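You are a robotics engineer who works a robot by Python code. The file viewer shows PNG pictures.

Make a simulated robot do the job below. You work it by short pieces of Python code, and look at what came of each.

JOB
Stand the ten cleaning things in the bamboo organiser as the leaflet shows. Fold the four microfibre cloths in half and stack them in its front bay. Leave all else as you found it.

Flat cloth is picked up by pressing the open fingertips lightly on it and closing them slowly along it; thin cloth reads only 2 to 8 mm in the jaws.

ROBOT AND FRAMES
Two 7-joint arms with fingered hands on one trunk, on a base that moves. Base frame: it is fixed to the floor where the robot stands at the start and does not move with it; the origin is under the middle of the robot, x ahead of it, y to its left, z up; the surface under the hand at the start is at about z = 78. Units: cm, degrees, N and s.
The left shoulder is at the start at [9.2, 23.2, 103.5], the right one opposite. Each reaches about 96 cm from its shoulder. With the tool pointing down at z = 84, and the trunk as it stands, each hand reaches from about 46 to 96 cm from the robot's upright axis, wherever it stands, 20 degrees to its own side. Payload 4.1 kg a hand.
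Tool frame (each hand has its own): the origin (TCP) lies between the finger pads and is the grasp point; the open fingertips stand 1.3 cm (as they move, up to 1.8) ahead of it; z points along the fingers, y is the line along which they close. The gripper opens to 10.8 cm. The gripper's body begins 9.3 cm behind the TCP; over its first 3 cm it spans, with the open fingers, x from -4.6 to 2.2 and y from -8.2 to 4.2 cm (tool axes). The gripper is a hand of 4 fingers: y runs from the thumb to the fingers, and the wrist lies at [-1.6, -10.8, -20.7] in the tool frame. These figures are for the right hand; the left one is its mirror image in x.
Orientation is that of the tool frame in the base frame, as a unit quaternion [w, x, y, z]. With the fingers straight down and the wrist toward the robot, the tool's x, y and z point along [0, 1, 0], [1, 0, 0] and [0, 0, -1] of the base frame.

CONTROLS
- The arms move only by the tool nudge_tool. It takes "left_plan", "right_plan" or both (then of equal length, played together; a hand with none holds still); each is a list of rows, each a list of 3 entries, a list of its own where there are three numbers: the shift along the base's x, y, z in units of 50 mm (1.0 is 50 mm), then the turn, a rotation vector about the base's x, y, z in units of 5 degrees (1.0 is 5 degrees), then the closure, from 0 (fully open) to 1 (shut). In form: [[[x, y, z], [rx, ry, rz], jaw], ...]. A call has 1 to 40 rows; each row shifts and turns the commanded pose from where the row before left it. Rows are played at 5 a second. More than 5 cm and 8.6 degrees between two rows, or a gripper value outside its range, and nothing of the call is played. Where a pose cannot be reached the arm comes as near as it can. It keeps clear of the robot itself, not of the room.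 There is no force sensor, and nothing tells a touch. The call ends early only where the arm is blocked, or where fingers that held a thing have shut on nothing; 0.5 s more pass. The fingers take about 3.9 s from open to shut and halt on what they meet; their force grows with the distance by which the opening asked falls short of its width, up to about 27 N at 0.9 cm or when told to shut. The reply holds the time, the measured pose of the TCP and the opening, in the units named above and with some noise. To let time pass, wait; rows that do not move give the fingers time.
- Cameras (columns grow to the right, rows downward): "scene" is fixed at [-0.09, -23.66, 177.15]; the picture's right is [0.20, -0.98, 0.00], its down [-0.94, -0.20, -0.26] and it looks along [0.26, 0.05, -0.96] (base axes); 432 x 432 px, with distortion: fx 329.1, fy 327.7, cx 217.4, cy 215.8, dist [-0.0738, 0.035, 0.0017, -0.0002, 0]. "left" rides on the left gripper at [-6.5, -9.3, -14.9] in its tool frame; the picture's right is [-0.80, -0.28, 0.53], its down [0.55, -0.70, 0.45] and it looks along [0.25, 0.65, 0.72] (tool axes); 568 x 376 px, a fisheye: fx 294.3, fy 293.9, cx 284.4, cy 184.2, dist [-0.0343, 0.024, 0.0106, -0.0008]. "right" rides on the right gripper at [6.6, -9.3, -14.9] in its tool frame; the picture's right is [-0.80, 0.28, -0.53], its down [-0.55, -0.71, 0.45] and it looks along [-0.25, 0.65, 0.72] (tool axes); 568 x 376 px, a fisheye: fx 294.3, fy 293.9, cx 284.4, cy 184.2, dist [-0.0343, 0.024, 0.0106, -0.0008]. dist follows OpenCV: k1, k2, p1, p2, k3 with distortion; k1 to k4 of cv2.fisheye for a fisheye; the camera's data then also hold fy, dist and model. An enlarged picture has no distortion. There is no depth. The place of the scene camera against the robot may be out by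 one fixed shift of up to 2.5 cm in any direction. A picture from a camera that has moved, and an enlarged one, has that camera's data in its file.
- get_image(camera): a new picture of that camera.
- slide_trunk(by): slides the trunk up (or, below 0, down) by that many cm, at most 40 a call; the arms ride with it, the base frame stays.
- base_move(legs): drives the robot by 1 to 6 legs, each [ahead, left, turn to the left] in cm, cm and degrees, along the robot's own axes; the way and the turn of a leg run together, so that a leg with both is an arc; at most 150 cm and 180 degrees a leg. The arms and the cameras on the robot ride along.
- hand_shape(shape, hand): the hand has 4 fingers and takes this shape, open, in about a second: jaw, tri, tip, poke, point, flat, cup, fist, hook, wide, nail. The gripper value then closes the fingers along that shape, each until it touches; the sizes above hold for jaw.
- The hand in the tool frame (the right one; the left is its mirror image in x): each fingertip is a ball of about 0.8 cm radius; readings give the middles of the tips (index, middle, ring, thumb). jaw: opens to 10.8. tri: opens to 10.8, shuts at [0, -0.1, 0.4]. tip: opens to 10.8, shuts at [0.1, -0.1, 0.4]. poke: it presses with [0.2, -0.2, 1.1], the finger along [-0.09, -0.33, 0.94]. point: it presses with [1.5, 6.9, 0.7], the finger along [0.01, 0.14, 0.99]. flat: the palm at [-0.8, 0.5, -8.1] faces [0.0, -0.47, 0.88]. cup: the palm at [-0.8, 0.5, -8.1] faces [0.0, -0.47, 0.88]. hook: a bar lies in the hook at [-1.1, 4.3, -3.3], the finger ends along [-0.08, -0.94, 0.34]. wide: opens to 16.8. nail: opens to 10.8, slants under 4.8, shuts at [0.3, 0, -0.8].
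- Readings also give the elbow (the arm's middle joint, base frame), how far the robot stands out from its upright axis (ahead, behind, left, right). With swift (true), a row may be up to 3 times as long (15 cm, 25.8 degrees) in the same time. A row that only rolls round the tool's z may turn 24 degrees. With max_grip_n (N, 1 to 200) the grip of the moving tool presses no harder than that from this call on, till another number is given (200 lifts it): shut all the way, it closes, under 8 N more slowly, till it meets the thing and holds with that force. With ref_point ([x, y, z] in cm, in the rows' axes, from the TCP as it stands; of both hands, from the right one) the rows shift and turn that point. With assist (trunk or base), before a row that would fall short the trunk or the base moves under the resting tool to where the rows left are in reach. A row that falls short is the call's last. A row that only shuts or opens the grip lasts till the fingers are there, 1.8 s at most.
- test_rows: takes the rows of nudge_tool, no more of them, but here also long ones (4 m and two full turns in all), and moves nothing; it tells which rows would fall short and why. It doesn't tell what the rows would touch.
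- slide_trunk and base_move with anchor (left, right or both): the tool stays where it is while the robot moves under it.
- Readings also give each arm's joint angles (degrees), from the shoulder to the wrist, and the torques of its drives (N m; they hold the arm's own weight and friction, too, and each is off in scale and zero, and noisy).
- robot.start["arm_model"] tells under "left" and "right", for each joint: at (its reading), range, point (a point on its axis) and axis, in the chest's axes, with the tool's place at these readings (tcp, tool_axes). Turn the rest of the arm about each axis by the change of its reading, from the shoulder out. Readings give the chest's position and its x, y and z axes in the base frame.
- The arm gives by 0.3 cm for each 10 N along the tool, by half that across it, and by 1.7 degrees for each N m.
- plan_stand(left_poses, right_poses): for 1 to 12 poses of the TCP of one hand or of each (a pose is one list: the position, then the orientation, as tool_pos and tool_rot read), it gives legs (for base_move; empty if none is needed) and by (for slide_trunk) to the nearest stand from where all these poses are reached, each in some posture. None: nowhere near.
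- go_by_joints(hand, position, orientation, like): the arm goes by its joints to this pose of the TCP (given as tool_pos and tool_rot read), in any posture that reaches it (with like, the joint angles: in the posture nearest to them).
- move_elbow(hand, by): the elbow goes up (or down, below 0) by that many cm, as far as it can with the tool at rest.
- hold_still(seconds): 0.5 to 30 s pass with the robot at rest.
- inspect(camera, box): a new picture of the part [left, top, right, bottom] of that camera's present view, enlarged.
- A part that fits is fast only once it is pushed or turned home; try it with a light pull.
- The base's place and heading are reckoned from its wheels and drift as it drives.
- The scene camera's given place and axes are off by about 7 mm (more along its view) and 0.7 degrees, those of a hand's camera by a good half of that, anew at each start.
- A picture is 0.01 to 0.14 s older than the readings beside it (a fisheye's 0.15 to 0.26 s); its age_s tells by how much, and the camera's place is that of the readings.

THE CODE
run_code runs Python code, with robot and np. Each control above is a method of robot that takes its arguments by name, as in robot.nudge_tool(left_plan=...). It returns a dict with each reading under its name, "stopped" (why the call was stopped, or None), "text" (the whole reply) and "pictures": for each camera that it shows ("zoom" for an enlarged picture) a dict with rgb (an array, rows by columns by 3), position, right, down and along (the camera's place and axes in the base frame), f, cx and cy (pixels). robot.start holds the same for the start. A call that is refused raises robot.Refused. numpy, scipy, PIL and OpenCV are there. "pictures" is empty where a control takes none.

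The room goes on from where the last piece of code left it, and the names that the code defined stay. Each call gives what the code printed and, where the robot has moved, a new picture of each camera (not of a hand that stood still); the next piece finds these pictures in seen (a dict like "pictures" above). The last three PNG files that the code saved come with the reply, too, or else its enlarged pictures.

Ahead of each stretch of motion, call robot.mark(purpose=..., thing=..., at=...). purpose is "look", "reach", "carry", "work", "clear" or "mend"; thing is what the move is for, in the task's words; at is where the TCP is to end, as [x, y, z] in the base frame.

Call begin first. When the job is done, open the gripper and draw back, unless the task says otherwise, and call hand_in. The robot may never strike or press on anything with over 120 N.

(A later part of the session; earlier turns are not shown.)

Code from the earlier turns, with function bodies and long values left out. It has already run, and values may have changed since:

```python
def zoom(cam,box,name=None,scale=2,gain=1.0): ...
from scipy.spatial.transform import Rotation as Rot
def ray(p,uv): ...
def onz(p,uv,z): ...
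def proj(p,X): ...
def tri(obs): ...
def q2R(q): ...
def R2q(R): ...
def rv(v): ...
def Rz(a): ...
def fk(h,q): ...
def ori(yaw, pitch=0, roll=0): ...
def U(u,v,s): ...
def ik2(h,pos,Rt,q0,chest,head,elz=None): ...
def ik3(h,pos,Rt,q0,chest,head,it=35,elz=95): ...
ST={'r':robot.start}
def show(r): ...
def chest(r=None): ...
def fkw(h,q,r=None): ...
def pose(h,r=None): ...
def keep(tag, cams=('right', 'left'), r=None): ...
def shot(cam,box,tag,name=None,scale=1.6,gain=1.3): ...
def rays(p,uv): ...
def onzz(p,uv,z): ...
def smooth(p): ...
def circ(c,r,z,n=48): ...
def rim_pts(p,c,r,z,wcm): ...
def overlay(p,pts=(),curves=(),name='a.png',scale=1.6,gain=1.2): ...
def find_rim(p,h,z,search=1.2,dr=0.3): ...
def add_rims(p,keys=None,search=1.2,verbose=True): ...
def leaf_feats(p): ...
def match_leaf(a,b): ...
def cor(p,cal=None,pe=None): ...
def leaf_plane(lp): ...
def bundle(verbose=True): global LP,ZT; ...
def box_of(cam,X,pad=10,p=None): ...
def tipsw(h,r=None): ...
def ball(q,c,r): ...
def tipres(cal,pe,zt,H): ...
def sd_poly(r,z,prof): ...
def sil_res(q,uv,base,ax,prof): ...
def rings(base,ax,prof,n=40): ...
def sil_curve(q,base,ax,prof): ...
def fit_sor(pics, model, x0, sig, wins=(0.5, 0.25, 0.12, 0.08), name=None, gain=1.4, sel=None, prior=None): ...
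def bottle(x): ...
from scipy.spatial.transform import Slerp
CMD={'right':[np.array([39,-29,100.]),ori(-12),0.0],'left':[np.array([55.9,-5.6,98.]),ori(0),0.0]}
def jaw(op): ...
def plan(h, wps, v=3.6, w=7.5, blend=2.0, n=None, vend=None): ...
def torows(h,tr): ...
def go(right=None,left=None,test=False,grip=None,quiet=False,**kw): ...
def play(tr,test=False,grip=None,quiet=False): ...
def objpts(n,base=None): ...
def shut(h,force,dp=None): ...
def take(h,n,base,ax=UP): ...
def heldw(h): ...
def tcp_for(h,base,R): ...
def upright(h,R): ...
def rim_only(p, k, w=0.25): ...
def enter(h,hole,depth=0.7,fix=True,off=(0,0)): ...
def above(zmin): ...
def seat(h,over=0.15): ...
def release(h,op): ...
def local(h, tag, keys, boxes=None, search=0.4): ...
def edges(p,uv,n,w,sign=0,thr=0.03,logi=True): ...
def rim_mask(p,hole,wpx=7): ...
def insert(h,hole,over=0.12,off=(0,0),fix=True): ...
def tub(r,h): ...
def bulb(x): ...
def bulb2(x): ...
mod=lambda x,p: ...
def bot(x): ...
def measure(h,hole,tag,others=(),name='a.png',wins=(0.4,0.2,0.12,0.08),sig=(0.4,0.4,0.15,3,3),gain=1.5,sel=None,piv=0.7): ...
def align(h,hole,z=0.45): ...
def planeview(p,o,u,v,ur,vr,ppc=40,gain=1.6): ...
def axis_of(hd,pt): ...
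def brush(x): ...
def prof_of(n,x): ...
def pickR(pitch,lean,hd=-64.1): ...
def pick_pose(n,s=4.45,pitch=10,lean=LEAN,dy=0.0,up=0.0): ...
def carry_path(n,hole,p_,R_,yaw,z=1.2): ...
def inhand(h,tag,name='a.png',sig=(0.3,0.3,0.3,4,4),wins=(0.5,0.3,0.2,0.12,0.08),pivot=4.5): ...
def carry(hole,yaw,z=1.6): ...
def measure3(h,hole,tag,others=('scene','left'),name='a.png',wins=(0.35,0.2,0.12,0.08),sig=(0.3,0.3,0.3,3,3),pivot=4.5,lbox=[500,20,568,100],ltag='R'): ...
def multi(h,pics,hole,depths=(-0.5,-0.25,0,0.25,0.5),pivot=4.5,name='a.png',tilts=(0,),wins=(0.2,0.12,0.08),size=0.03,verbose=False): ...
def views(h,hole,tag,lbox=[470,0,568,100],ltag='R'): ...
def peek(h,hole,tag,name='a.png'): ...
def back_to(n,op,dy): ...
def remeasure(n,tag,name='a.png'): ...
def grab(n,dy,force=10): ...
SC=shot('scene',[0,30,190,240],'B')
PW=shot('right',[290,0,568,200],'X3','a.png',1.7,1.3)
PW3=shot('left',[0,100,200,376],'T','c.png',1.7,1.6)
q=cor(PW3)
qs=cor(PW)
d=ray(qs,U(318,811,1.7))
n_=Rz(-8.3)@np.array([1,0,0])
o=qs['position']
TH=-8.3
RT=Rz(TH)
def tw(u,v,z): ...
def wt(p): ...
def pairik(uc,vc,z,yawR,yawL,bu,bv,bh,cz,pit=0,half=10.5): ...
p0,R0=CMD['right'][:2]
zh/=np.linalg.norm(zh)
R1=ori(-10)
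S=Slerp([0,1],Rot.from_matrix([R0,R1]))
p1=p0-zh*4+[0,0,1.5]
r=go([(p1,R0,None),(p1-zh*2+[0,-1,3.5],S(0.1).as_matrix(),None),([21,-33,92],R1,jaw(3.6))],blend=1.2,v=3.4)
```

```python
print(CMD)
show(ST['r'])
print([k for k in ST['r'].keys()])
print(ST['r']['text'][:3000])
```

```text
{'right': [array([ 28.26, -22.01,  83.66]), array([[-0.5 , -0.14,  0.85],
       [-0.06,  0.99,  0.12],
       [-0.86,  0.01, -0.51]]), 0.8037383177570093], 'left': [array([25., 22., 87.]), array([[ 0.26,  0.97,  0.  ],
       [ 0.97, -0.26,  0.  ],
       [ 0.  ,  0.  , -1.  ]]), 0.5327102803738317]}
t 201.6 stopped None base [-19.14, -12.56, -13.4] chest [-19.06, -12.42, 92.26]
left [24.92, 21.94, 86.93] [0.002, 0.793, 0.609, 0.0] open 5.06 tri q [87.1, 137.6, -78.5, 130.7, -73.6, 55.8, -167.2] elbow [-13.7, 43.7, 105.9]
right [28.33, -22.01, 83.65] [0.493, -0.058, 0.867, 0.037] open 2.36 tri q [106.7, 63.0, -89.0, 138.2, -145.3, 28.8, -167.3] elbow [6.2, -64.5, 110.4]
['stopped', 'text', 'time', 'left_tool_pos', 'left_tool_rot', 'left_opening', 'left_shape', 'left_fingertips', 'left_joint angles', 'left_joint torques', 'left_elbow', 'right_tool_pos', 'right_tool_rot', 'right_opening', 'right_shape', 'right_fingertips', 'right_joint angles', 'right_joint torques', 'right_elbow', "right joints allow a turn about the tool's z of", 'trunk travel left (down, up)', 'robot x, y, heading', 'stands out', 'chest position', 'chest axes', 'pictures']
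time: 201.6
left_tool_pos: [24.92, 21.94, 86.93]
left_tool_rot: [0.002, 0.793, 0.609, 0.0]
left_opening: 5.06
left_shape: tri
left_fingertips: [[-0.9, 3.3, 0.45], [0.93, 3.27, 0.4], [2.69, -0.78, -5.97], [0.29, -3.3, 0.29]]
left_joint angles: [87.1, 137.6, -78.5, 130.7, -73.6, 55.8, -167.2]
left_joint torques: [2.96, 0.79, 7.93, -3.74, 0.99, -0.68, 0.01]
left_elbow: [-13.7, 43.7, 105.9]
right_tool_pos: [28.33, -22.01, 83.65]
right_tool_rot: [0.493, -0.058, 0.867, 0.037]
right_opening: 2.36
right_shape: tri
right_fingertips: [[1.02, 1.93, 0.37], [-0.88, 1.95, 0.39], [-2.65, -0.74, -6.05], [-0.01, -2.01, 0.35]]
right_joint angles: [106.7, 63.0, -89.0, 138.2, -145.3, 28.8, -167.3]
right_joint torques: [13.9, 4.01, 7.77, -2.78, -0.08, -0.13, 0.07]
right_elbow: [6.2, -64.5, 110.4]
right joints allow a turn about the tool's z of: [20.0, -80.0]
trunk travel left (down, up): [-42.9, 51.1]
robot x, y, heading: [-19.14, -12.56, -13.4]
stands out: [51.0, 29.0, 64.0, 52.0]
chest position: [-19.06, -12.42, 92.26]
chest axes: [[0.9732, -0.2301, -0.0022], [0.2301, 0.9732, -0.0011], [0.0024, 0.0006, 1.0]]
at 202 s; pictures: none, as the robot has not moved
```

```python
from PIL import Image
for cam in ('scene','right','left'):
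    r=robot.get_image(camera=cam)
    p=r['pictures'][cam]
    im=Image.fromarray(p['rgb']); im=im.resize((im.width*2,im.height*2),Image.LANCZOS); im.save(f'cur_{cam}.png')
import dis
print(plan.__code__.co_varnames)
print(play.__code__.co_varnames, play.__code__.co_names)
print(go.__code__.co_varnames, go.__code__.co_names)
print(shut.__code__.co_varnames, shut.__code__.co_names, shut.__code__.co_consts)
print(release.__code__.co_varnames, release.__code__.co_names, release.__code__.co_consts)
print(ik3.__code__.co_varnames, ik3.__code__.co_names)
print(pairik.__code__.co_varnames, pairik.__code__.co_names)
```

```text
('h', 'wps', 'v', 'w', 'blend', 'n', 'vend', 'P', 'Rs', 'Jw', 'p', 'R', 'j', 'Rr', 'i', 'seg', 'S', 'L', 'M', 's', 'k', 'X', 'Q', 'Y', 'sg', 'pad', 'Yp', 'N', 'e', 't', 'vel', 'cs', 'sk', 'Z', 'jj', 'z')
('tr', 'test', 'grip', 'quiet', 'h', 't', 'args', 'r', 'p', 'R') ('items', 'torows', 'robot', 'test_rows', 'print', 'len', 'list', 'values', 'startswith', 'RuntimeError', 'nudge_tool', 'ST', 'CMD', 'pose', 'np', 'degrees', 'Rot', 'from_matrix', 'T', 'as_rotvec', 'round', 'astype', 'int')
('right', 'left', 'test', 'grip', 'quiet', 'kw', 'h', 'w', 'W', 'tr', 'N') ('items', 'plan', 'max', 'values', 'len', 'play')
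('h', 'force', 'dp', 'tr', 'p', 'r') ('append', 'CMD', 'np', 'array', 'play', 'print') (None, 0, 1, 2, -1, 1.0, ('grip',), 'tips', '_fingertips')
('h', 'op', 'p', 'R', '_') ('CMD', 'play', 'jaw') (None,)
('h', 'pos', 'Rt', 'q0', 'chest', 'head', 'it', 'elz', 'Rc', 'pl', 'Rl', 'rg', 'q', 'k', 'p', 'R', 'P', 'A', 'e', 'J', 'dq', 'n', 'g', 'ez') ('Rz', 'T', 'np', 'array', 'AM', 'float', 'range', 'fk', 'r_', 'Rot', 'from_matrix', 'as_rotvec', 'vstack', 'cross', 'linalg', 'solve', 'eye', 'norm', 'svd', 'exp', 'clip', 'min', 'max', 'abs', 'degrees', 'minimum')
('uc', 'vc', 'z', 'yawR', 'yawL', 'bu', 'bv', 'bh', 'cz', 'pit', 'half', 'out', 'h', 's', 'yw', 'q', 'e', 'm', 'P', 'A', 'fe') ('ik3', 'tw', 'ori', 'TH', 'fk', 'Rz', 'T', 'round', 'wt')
at 202 s; pictures: cur_scene.png, cur_right.png, cur_left.png
```

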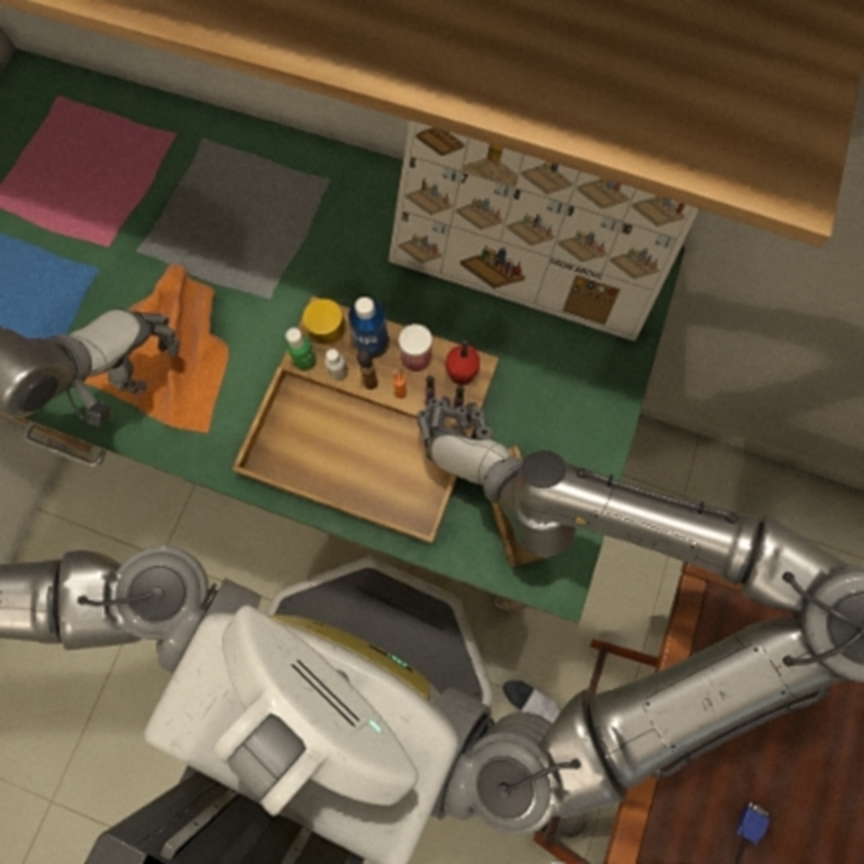

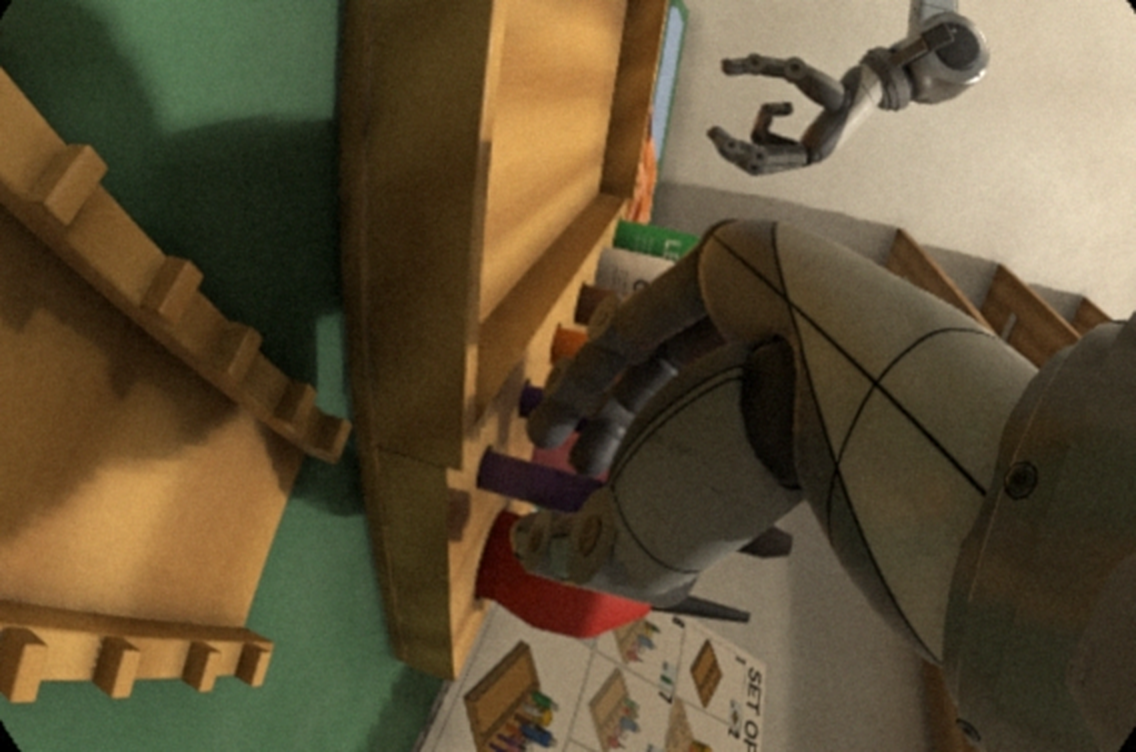

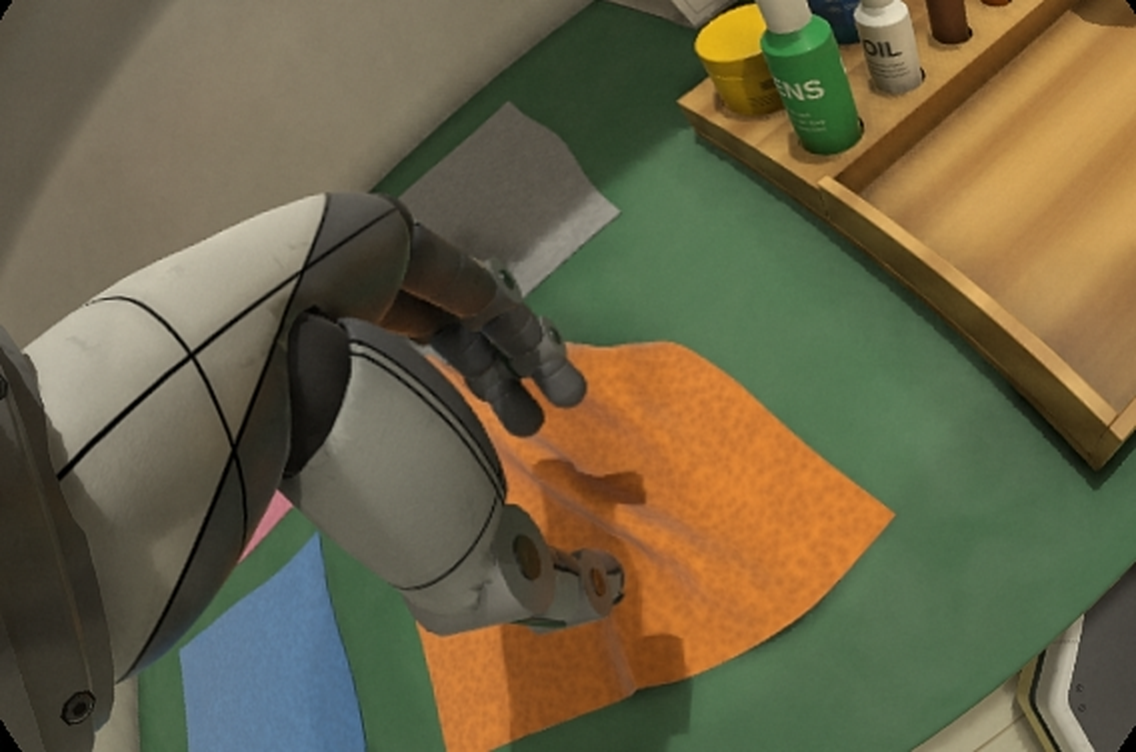

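```python
p0,R0,j0=CMD['right']
zh=R0[:,2].copy(); zh[2]=0; zh/=np.linalg.norm(zh)
print(zh, np.round(ori(98,0,-63),2))
def resync():
    for h in ('left','right'):
        P=pose(h); CMD[h][0]=np.array(P[0],float); CMD[h][1]=P[1]
def base():
    return np.array(ST['r']['robot x, y, heading'],float)
def leg_to(u,v,hd):
    x,y,h=base()
    d=Rz(-h)@(tw(u,v,0)-np.array([x,y,0])); dt=TH+hd-h; a=np.radians(dt)/2
    b=Rz(-dt/2)@d*(a/np.sin(a) if abs(a)>1e-6 else 1)
    return [round(float(b[0]),2),round(float(b[1]),2),round(float(dt),2)]
print(pose('right'), leg_to(-19,22,0))
p1=p0-zh*3.0+[0,0,2.2]
p2=p1+np.array([-0.5,-1,6.0])
R2=ori(85,0,-45)
p3=np.array([27,-27,97.]); R3=ori(-12)
for W in ([(p1,R0,None),(p2,R2,None),(p3,R3,jaw(4))],):
    try:
        go(right=W,test=True,blend=1.0)
    except Exception as e: print(e)
print(pairik(53.2,29.9,79.3,0,0,-19,22,0,100))
print(pairik(53.2,29.9,79.3,0,0,-19,22,0,92.3))
```

```text
[0.99 0.14 0.  ] [[-0.45 -0.14  0.88]
 [-0.06  0.99  0.12]
 [-0.89  0.   -0.45]]
(array([ 28.33, -22.01,  83.65]), array([[-0.51, -0.14,  0.85],
       [-0.06,  0.99,  0.12],
       [-0.86,  0.01, -0.51]])) [-3.53, 37.08, 5.1]
20 rows: every row is in reach
right fingertips at the last pose, as now bent (base frame): [[29.1, -26.5, 96.6], [28.6, -28.3, 96.6], [25.7, -29.6, 103.1], [25.1, -26.8, 96.7]]

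   right e0.0 m 54 [  98.   38.  -93.   77. -108.   59. -111.] elb [ 26. -10. 110.] fe [ 47.  16. 104.]
   left  e0.0 m 50 [  92.   56.  -91.   85. -108.   54. -122.] elb [ 21.  66. 109.] fe [ 47.  45. 103.]

   right e0.0 m 52 [ 104.   40.  -92.   76. -101.   63. -116.] elb [ 25. -10. 107.] fe [ 47.  15. 103.]
   left  e0.0 m 44 [  98.   59.  -90.   84. -101.   59. -128.] elb [ 20.  66. 105.] fe [ 46.  46. 103.]
at 202 s; pictures: scene
```

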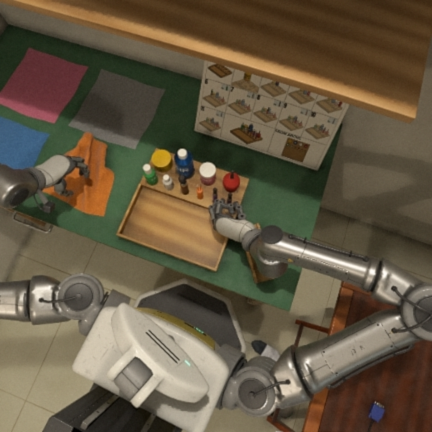

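```python
z1=zoom('left',[200,150,460,376],'z1.png',scale=2)
z2=zoom('scene',[30,120,130,220],'z2.png',scale=2,gain=1.3)
```

```text
at 202 s; pictures: z1.png, z2.png
```

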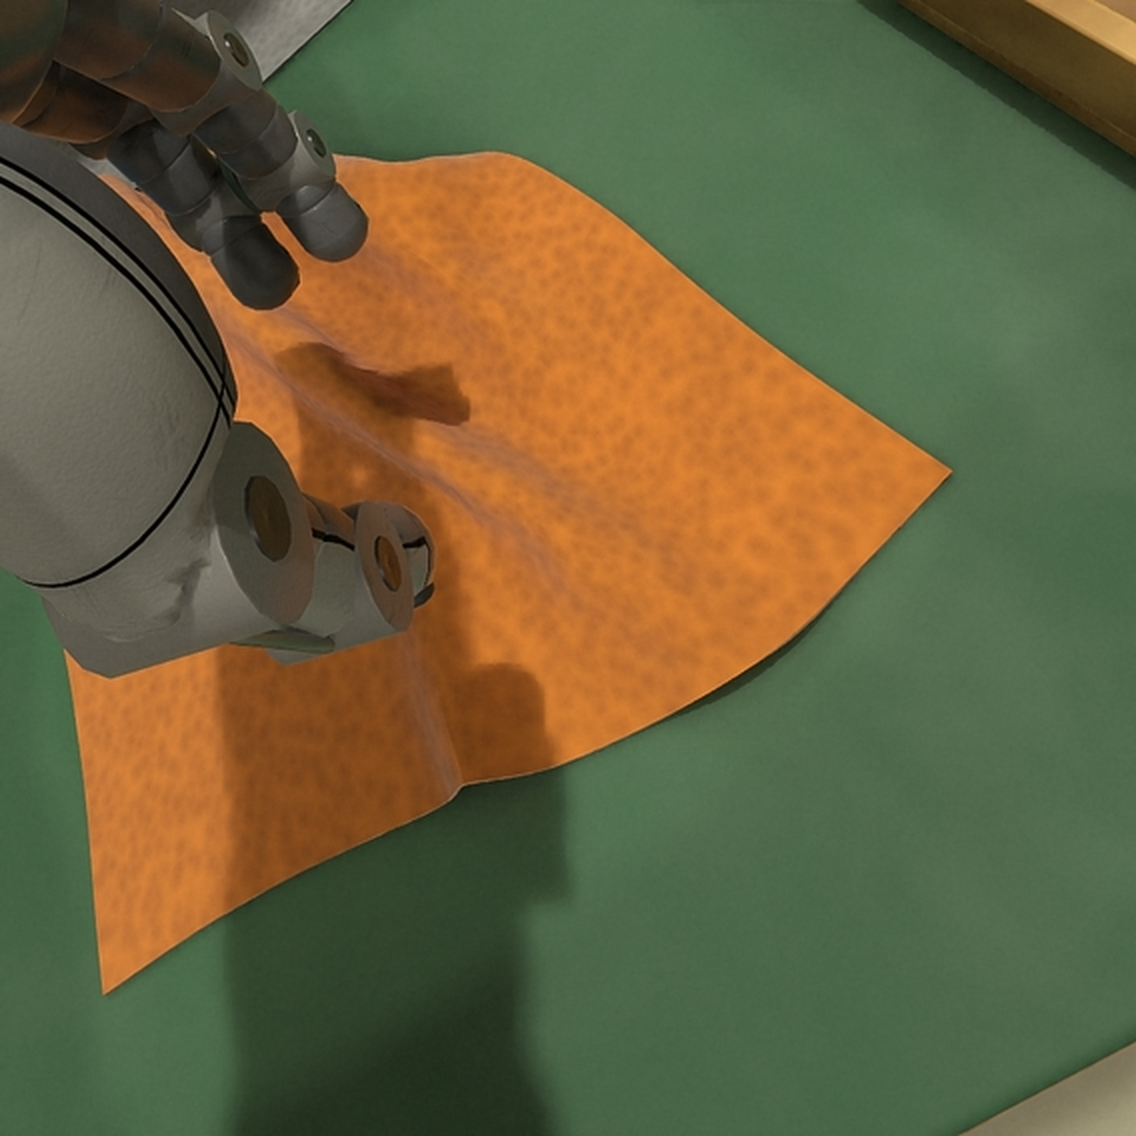

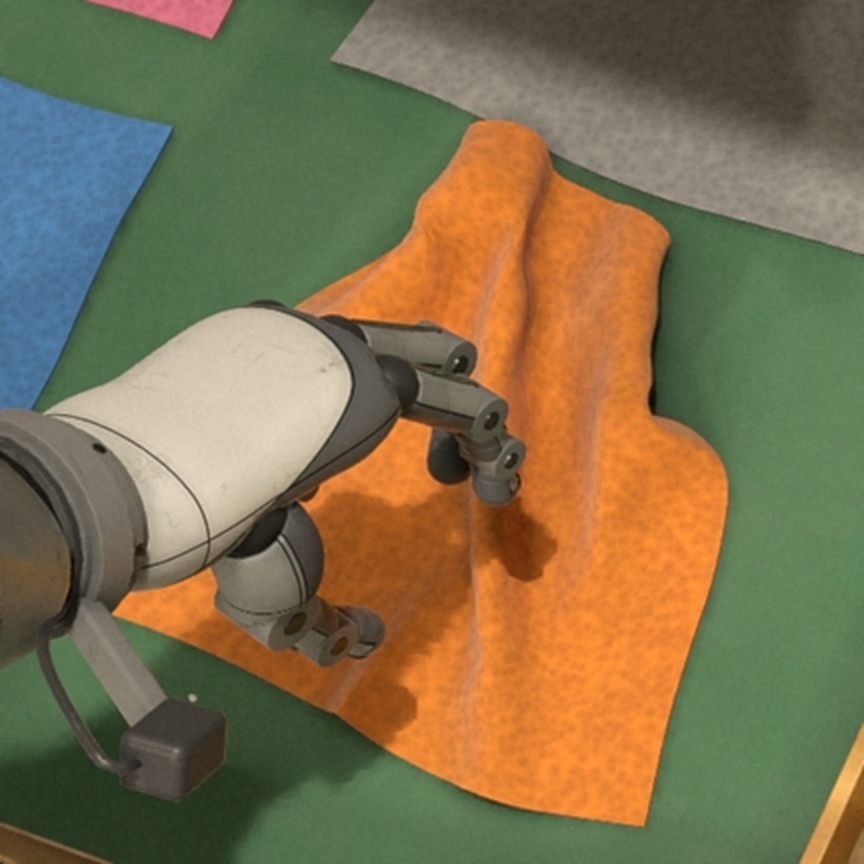

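```python
for cz in (92.3,100):
    print('cz',cz)
    print('grey lift',pairik(40,29.9,95,0,0,-19,22,0,cz))
    print('bay top',pairik(26,-5.4,95,0,0,-34,-5,0,cz,pit=20))
    print('bay end',pairik(16.5,-5.4,82,0,0,-34,-5,0,cz,pit=20))
    print('orange hang',pairik(38,29.9,104,0,0,-26,26,0,cz))
    print('orange near',pairik(15,29.9,79.3,0,0,-30,26,0,cz))
```

```text
cz 92.3
grey lift 
   right e0.0 m 41 [ 123.   51.  -91.   95.  -88.   74. -110.] elb [ 18. -13. 118.] fe [ 34.  16. 119.]
   left  e0.0 m 42 [ 116.   72.  -89.  102.  -89.   73. -124.] elb [ 12.  70. 114.] fe [ 33.  46. 119.]
bay top 
   right e0.0 m 29 [ 120.   65.  -89.  115. -112.   71.  -97.] elb [ -1. -49. 117.] fe [ 12. -18. 116.]
   left  e0.0 m 30 [ 121.   63.  -90.  114. -112.   72.  -96.] elb [ -1.  38. 117.] fe [ 12.   7. 116.]
bay end 
   right e0.0 m  6 [ 122.   57. -102.  138. -127.   78.  -64.] elb [  1. -44. 117.] fe [  2. -15. 103.]
   left  e0.0 m  7 [ 123.   55. -103.  137. -126.   78.  -62.] elb [  2.  33. 118.] fe [  2.   4. 102.]
orange hang 
   right e0.0 m 38 [ 125.   53.  -91.   78.  -81.   77. -128.] elb [  9. -10. 120.] fe [ 31.  14. 128.]
   left  e0.0 m 37 [ 123.   61.  -90.   82.  -82.   78. -134.] elb [  7.  68. 118.] fe [ 31.  46. 127.]
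orange near 
   right e0.0 m 13 [ 119.   53.  -97.  131. -105.   72.  -73.] elb [  8. -11. 116.] fe [  9.  20. 104.]
   left  e0.0 m  8 [ 114.   67.  -96.  136. -108.   71.  -83.] elb [  3.  72. 114.] fe [  9.  41. 104.]
cz 100
grey lift 
   right e0.0 m 44 [ 117.   49.  -93.  100.  -96.   70. -102.] elb [ 20. -13. 123.] fe [ 34.  16. 119.]
   left  e0.0 m 36 [ 109.   72.  -89.  108.  -97.   69. -117.] elb [ 13.  71. 119.] fe [ 34.  45. 119.]
bay top 
   right e0.0 m 24 [ 115.   62.  -94.  120. -122.   70.  -87.] elb [  1. -48. 122.] fe [ 12. -17. 116.]
   left  e0.0 m 25 [ 117.   60.  -94.  119. -122.   71.  -85.] elb [  2.  37. 123.] fe [ 12.   6. 116.]
bay end 
   right e0.0 m  4 [ 116.   48. -110.  140. -139.   81.  -51.] elb [  6. -40. 122.] fe [  2. -13. 102.]
   left  e0.0 m  6 [ 118.   45. -111.  138. -138.   81.  -49.] elb [  6.  28. 122.] fe [  2.   3. 102.]
orange hang 
   right e0.0 m 42 [ 119.   53.  -91.   87.  -88.   73. -120.] elb [ 11. -11. 125.] fe [ 32.  15. 128.]
   left  e0.0 m 43 [ 117.   63.  -90.   90.  -88.   72. -126.] elb [  9.  69. 123.] fe [ 31.  46. 128.]
orange near 
   right e0.0 m 12 [ 113.   45. -103.  132. -118.   72.  -62.] elb [ 11.  -8. 120.] fe [  9.  21. 103.]
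   left  e0.0 m  6 [ 106.   61. -100.  138. -121.   72.  -72.] elb [  7.  70. 117.] fe [  9.  40. 104.]
at 202 s; pictures: none, as the robot has not moved
```

```python
WR=[(p1,R0,None),(p2,R2,None),(p3,R3,jaw(4))]
for tgt,yw in ((tw(53.2,40.4,87),TH),(tw(53.2,40.4,87),TH+15),(tw(45,36,88),TH+5)):
    try:
        go(right=WR,left=[(tgt,ori(yw),jaw(4))],test=True,blend=1.0)
    except Exception as e: print(e)
    q,e,m=ik3('left',tgt,ori(yw),ST['r']['left_joint angles'],np.array(ST['r']['chest position']),base()[2])
    print(np.round(q),e,m)
```

```text
20 rows: left hand would fall short: row 12, 13, 14, 16, 17, 18, 19 (row 12: joint 3, 7 at its end (1 is at the shoulder); short by 1.1 cm and 0.0 degrees; another posture of the arm reaches the last pose; with assist the robot looks for a place from which the rows are in reach)
left fingertips at the last pose, as now bent (base frame): [[61.5, 30.8, 86.4], [61.8, 32.6, 86.5], [58.0, 35.0, 92.8], [55.2, 33.0, 86.6]]
right fingertips at the last pose, as now bent (base frame): [[29.1, -26.5, 96.6], [28.6, -28.3, 96.6], [25.7, -29.6, 103.1], [25.1, -26.8, 96.7]]
Traceback (most recent call last):
  File "code98", line 6, in <module>
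    q,e,m=ik3('left',tgt,ori(yw),ST['r']['left_joint angles'],np.array(ST['r']['chest position']),base()[2])
    ^^^^^
ValueError: too many values to unpack (expected 3)
at 202 s; pictures: scene
```

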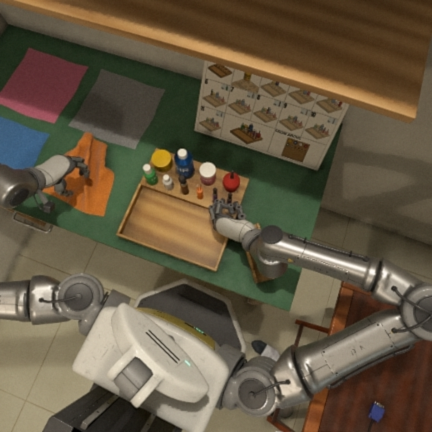

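```python
for tgt,yw in ((tw(45,36,88),TH+8),(tw(40,35,88),TH+8),(tw(36,33,88),TH+5)):
    try:
        go(right=WR,left=[(tgt,ori(yw),jaw(4))],test=True,blend=1.0)
    except Exception as e: print(e)
    print(ik3('left',tgt,ori(yw),ST['r']['left_joint angles'],np.array(ST['r']['chest position']),base()[2]))
```

```text
20 rows: every row is in reach
left fingertips at the last pose, as now bent (base frame): [[52.9, 28.2, 87.5], [52.9, 30.0, 87.6], [48.8, 31.9, 93.9], [46.3, 29.5, 87.7]]
right fingertips at the last pose, as now bent (base frame): [[29.1, -26.5, 96.6], [28.6, -28.3, 96.6], [25.7, -29.6, 103.1], [25.1, -26.8, 96.7]]
(array([  73.7 ,  104.26,  -66.25,   87.36,  -84.39,   61.66, -162.66]), np.float64(3.0503409137931806e-14), np.float64(9.341327431157708), array([[ -8.65,   2.35,  92.28],
       [ -5.03,   8.58,  93.76],
       [ -1.94,  19.15,  96.97],
       [  8.25,  42.88, 104.83],
       [ 19.05,  43.01, 107.02],
       [ 38.91,  30.79, 108.7 ],
       [ 42.23,  30.78, 104.31]]))
20 rows: every row is in reach
left fingertips at the last pose, as now bent (base frame): [[47.8, 27.9, 87.5], [47.8, 29.7, 87.6], [43.7, 31.5, 93.9], [41.2, 29.1, 87.7]]
right fingertips at the last pose, as now bent (base frame): [[29.1, -26.5, 96.6], [28.6, -28.3, 96.6], [25.7, -29.6, 103.1], [25.1, -26.8, 96.7]]
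(array([  79.79,  111.71,  -73.54,   97.28,  -83.5 ,   60.07, -159.5 ]), np.float64(1.8627341826876186e-14), np.float64(12.49539331397574), array([[ -8.65,   2.35,  92.28],
       [ -4.99,   8.5 ,  93.98],
       [ -3.34,  19.3 ,  97.48],
       [  3.57,  43.93, 106.1 ],
       [ 14.42,  43.55, 108.05],
       [ 33.82,  30.52, 108.7 ],
       [ 37.14,  30.51, 104.31]]))
20 rows: every row is in reach
left fingertips at the last pose, as now bent (base frame): [[43.5, 26.3, 87.5], [43.6, 28.1, 87.6], [39.6, 30.1, 93.9], [36.9, 27.9, 87.7]]
right fingertips at the last pose, as now bent (base frame): [[29.1, -26.5, 96.6], [28.6, -28.3, 96.6], [25.7, -29.6, 103.1], [25.1, -26.8, 96.7]]
(array([  87.93,  116.9 ,  -80.73,  105.27,  -82.81,   59.96, -159.66]), np.float64(1.6270437471071735e-14), np.float64(12.343109559054739), array([[ -8.65,   2.35,  92.28],
       [ -4.98,   8.4 ,  94.27],
       [ -4.37,  19.36,  97.65],
       [  0.13,  44.59, 106.1 ],
       [ 10.94,  43.66, 108.07],
       [ 29.68,  29.68, 108.7 ],
       [ 32.99,  29.5 , 104.31]]))
at 202 s; pictures: scene
```

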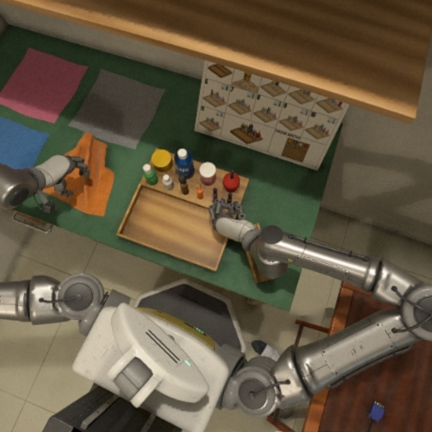

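```python
robot.mark(purpose='clear',thing='purple brush',at=[27,-27,97])
go(right=WR,left=[(tw(45,36,88),ori(TH+8),jaw(4))],blend=1.0)
show(ST['r'])
z1=zoom('scene',[130,130,260,260],'z1.png',scale=2,gain=1.2)
```

```text
t 206.7 right at [ 27.06 -27.09  97.01] err [ 0.06 -0.09  0.01] rot err [ 0.2  0.1 -0. ] open 4.05 q [ 149   55 -115  112  -72   60 -104] elb [-2.5, -52.4, 128.1]
t 206.7 left at [49.58 29.11 87.97] err [-0.15 -0.02 -0.03] rot err [-0.2  0.2  0.1] open 4.1 q [  81  105  -74   88  -83   61 -163] elb [7.7, 42.6, 105.5]
t 206.7 stopped None base [-19.14, -12.56, -13.4] chest [-18.97, -12.37, 92.23]
left [49.58, 29.11, 87.97] [0.0, 0.708, 0.706, -0.002] open 4.1 tri q [81.0, 105.2, -74.2, 88.0, -83.3, 60.8, -162.9] elbow [7.7, 42.6, 105.5]
right [27.06, -27.09, 97.01] [-0.002, 0.777, 0.629, 0.0] open 4.05 tri q [149.4, 54.9, -115.1, 111.5, -72.3, 59.8, -104.3] elbow [-2.5, -52.4, 128.1]
at 207 s; pictures: scene, right, left, z1.png
```

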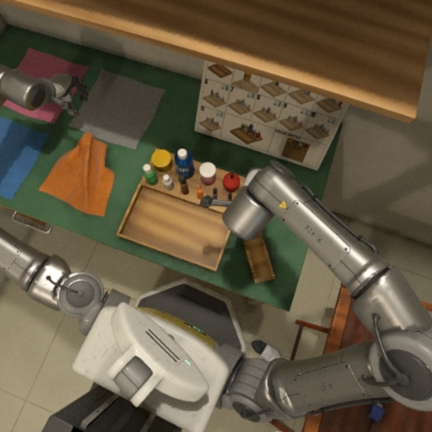

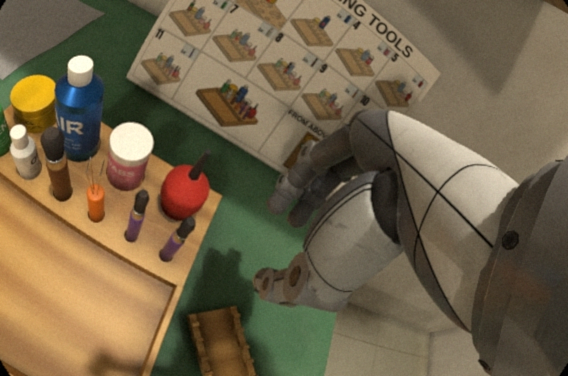

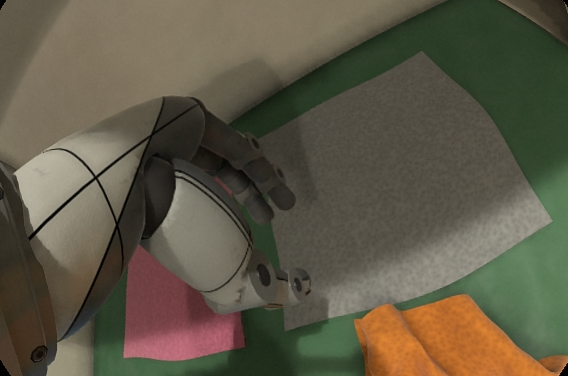

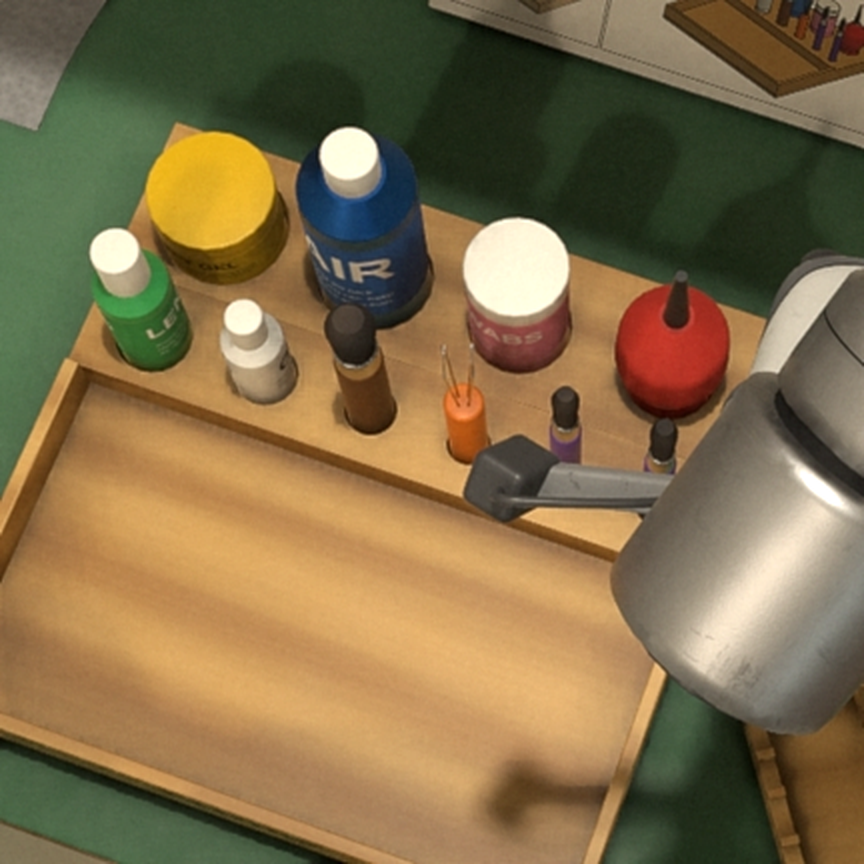

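```python
robot.mark(purpose='reach',thing='grey microfibre cloth',at=[float(x) for x in np.round(tw(53.2,19.4,79.3),1)])
r=robot.base_move(legs=[leg_to(-19,22,0)],anchor='left'); ST['r']=r
show(r); print(r['text'][:300])
resync()
print(wt(np.r_[base()[:2],0]),wt(CMD['left'][0]),wt(CMD['right'][0]))
```

```text
t 214.6 stopped None base [-15.65, 24.3, -8.2] chest [-15.49, 23.85, 92.25]
left [49.63, 28.26, 88.0] [0.0, 0.708, 0.706, 0.0] open 4.1 tri q [100.9, 59.9, -74.8, 97.9, -104.0, 82.3, -110.7] elbow [28.7, 61.7, 108.0]
right [31.59, 13.26, 96.99] [-0.002, 0.749, 0.663, 0.0] open 4.05 tri q [149.5, 54.8, -115.1, 111.6, -72.3, 59.8, -104.2] elbow [4.3, -14.4, 128.1]
time: 214.6
left_tool_pos: [49.63, 28.26, 88.0]
left_tool_rot: [0.0, 0.708, 0.706, 0.0]
left_opening: 4.1
left_shape: tri
left_fingertips: [[-0.89, 2.9, 0.51], [1.03, 2.8, 0.4], [2.61, -0.79, -5.95], [0.13, -2.91, 0.33]]
left_joint angles: [100.9, 59.9, -74.8, 97.9, -104.0, 82.3, -110.7]
left_joint 
[-18.99  21.79   0.  ] [45.03 35.13 88.  ] [29.34 17.68 96.99]
at 215 s; pictures: scene, right, left
```

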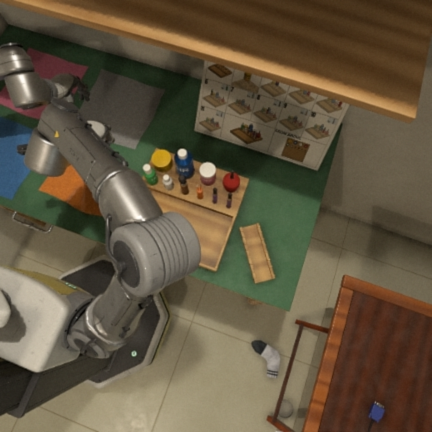

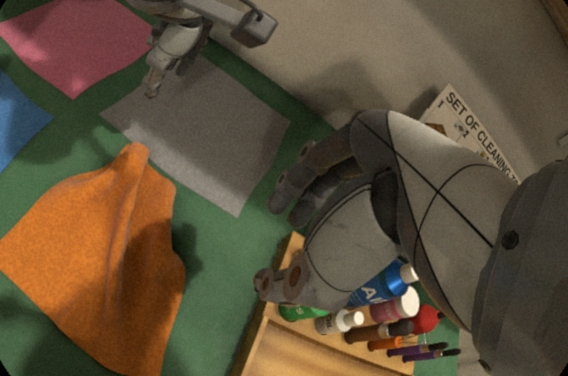

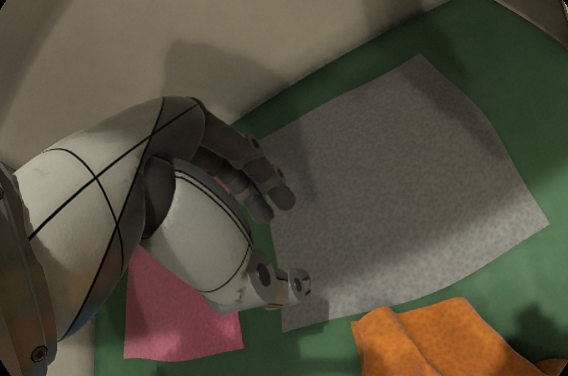

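```python
def grab(cam):
    p=robot.get_image(camera=cam)['pictures'][cam]; p['cam']=cam; return cor(p)
import cv2
def tortho(c,z,ur,vr,ppc=20,name=None,gain=1.4,grid=5,marks=None):
    # table-frame top view: up = +u, left = +v
    us=np.arange(ur[1],ur[0],-1/ppc); vs=np.arange(vr[1],vr[0],-1/ppc)
    Uu,Vv=np.meshgrid(us,vs,indexing='ij')
    P=np.stack([Uu,Vv,np.full_like(Uu,z)],-1).reshape(-1,3)@Rz(TH).T
    uv=np.array(proj(c,P)).reshape(len(us),len(vs),2).astype(np.float32)
    im=cv2.remap(np.ascontiguousarray(c['rgb']),uv[...,0],uv[...,1],cv2.INTER_CUBIC)
    im=np.clip(im.astype(float)*gain,0,255).astype(np.uint8); raw=im.copy()
    if grid:
        ov=im.copy()
        for u in range(int(np.ceil(ur[0]/grid))*grid,int(ur[1])+1,grid):
            y=int(round((ur[1]-u)*ppc)); cv2.line(ov,(0,y),(im.shape[1],y),(255,255,255),1); cv2.putText(im,str(u),(2,y-2),0,0.5,(255,255,0),1); cv2.putText(ov,str(u),(2,y-2),0,0.5,(255,255,0),1)
        for v in range(int(np.ceil(vr[0]/grid))*grid,int(vr[1])+1,grid):
            x=int(round((vr[1]-v)*ppc)); cv2.line(ov,(x,0),(x,im.shape[0]),(255,255,255),1); cv2.putText(im,str(v),(x+2,14),0,0.5,(255,255,0),1); cv2.putText(ov,str(v),(x+2,14),0,0.5,(255,255,0),1)
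        im=cv2.addWeighted(ov,0.3,im,0.7,0)
    for m in marks or []:
        cv2.drawMarker(im,(int(round((vr[1]-m[1])*ppc)),int(round((ur[1]-m[0])*ppc))),(255,0,0),cv2.MARKER_CROSS,12,1)
    if name: Image.fromarray(im).save(name)
    return raw
cl=grab('left'); cr=grab('right')
_=tortho(cl,78.2,(35,70),(12,48),25,'o1.png',1.7)
_=tortho(cr,78.2,(35,70),(12,48),25,'o2.png',1.7)
```

```text
at 215 s; pictures: o1.png, o2.png
```

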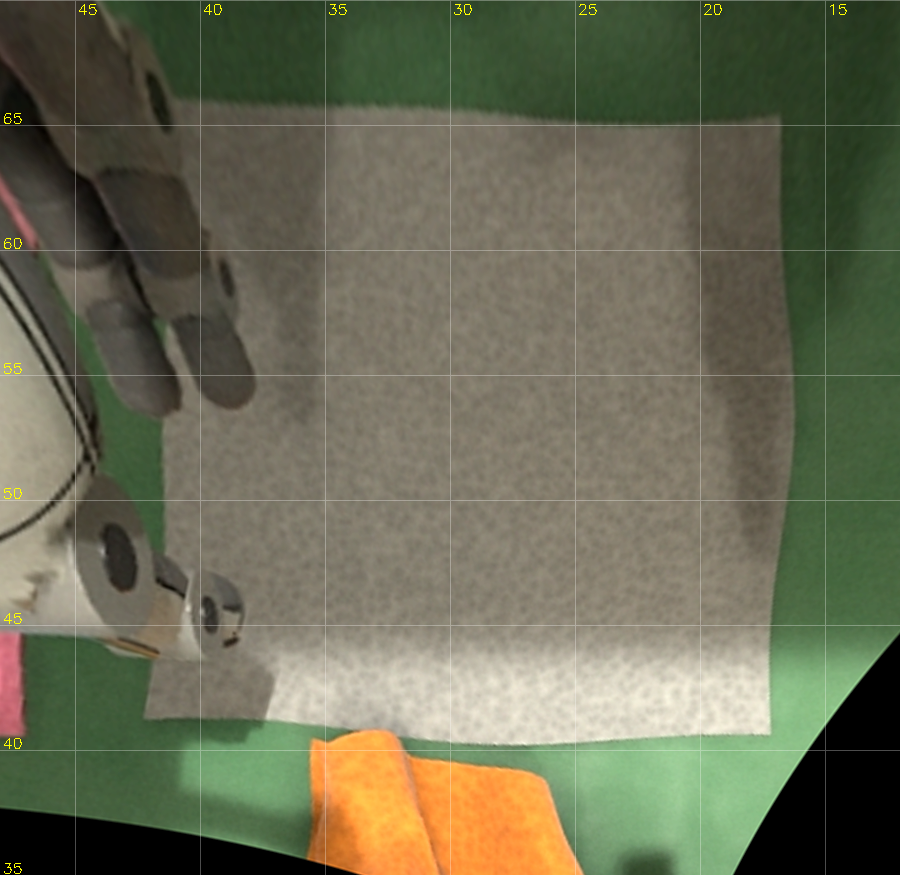

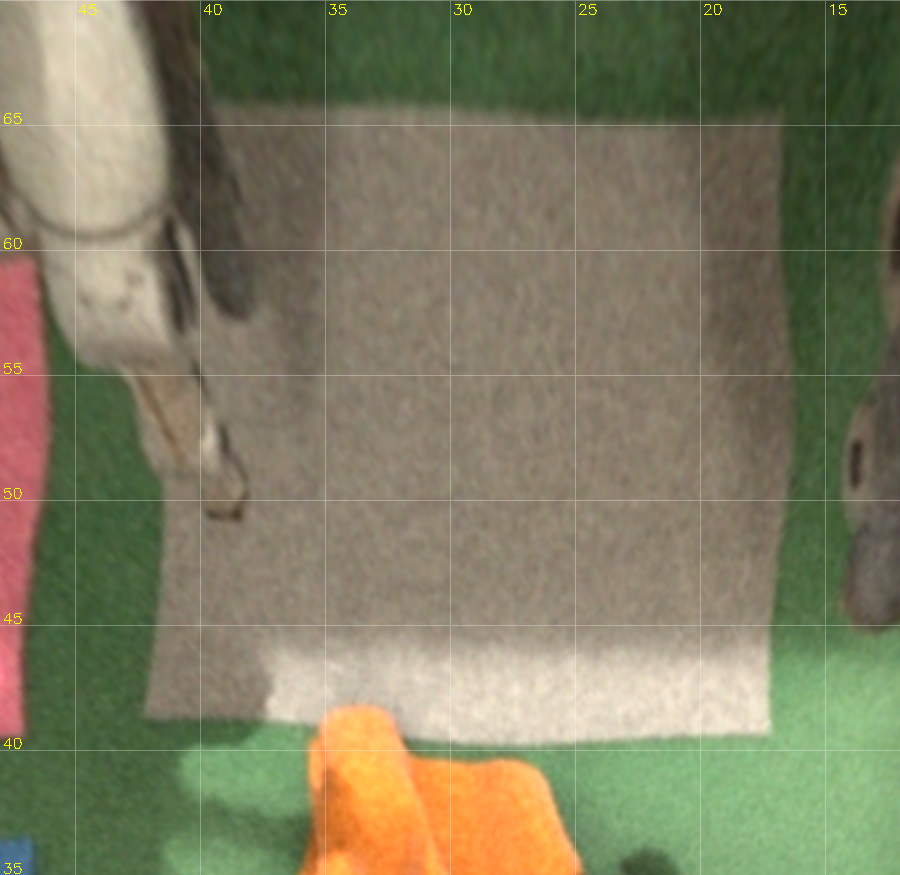

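```python
gR=(52.9,18.4); gL=(53.6,39.3); yw=TH-1.9
WR=[(tw(gR[0]-1,gR[1],86),ori(yw),jaw(4)),(tw(*gR,82.5),None,None),(tw(*gR,79.25),None,None)]
WL=[(tw(gL[0]-0.5,gL[1],85),ori(yw),jaw(4)),(tw(*gL,82.5),None,None),(tw(*gL,79.25),None,None)]
robot.mark(purpose='reach',thing='grey microfibre cloth',at=[float(x) for x in np.round(tw(*gR,79.25),1)])
go(right=WR,left=WL,blend=1.5,v=3.0)
r=ST['r']; show(r)
for h in ('left','right'): print(r[h+'_fingertips'], r[h+'_joint torques'])
```

```text
t 217.6 right at [54.96 10.66 79.35] err [-0.04  0.09  0.1 ] rot err [ 0.2 -0.3 -0.1] open 4.1 q [ 121   36 -122   78  -82   45 -111] elb [21.3, -8.7, 115.4]
t 217.6 left at [58.64 31.2  79.38] err [-0.07  0.05  0.13] rot err [ 0.2 -0.   0.2] open 4.1 q [  90   58  -76   85 -106   66 -131] elb [30.2, 62.7, 101.7]
t 217.6 stopped None base [-15.64, 24.29, -8.2] chest [-15.44, 23.91, 92.28]
left [58.64, 31.2, 79.38] [-0.001, 0.766, 0.643, 0.001] open 4.1 tri q [89.6, 58.5, -75.7, 84.9, -106.4, 65.6, -131.1] elbow [30.2, 62.7, 101.7]
right [54.96, 10.66, 79.35] [0.0, 0.768, 0.641, 0.003] open 4.1 tri q [121.2, 35.7, -121.5, 78.4, -82.1, 44.6, -111.1] elbow [21.3, -8.7, 115.4]
[[-0.89, 2.9, 0.51], [1.03, 2.8, 0.4], [2.61, -0.79, -5.95], [0.13, -2.91, 0.33]] [23.32, 5.56, 9.31, -1.32, 0.87, -0.36, 0.03]
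[[1.04, 2.86, 0.41], [-0.98, 2.87, 0.43], [-2.69, -0.84, -6.05], [-0.2, -2.78, 0.31]] [18.23, 7.54, 5.86, -4.87, 0.37, -0.13, 0.08]
at 218 s; pictures: scene, right, left
```

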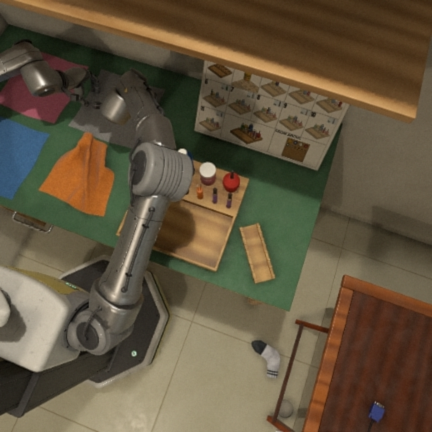

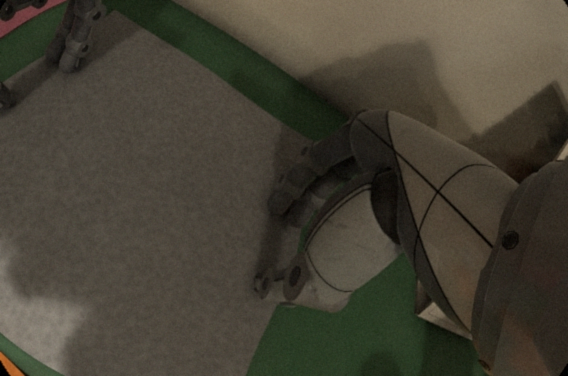

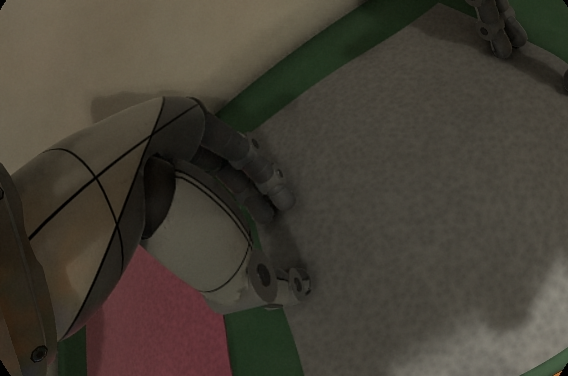

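```python
z1=zoom('right',[220,170,360,310],'z1.png',scale=1.5,gain=2.2)
z2=zoom('left',[208,170,348,310],'z2.png',scale=1.5,gain=2.2)
for h in ('left','right'):
    P,R=pose(h); print(h,[np.round(P+R@np.array(t),2) for t in ST['r'][h+'_fingertips']])
```

```text
left [array([61.34, 29.82, 78.87]), array([61.58, 31.73, 78.98]), array([58.31, 33.89, 85.34]), array([55.8 , 31.83, 79.05])]
right [array([57.96, 11.17, 78.96]), array([57.61,  9.18, 78.93]), array([53.62,  8.14, 85.38]), array([52.19, 10.96, 79.03])]
at 218 s; pictures: z1.png, z2.png
```

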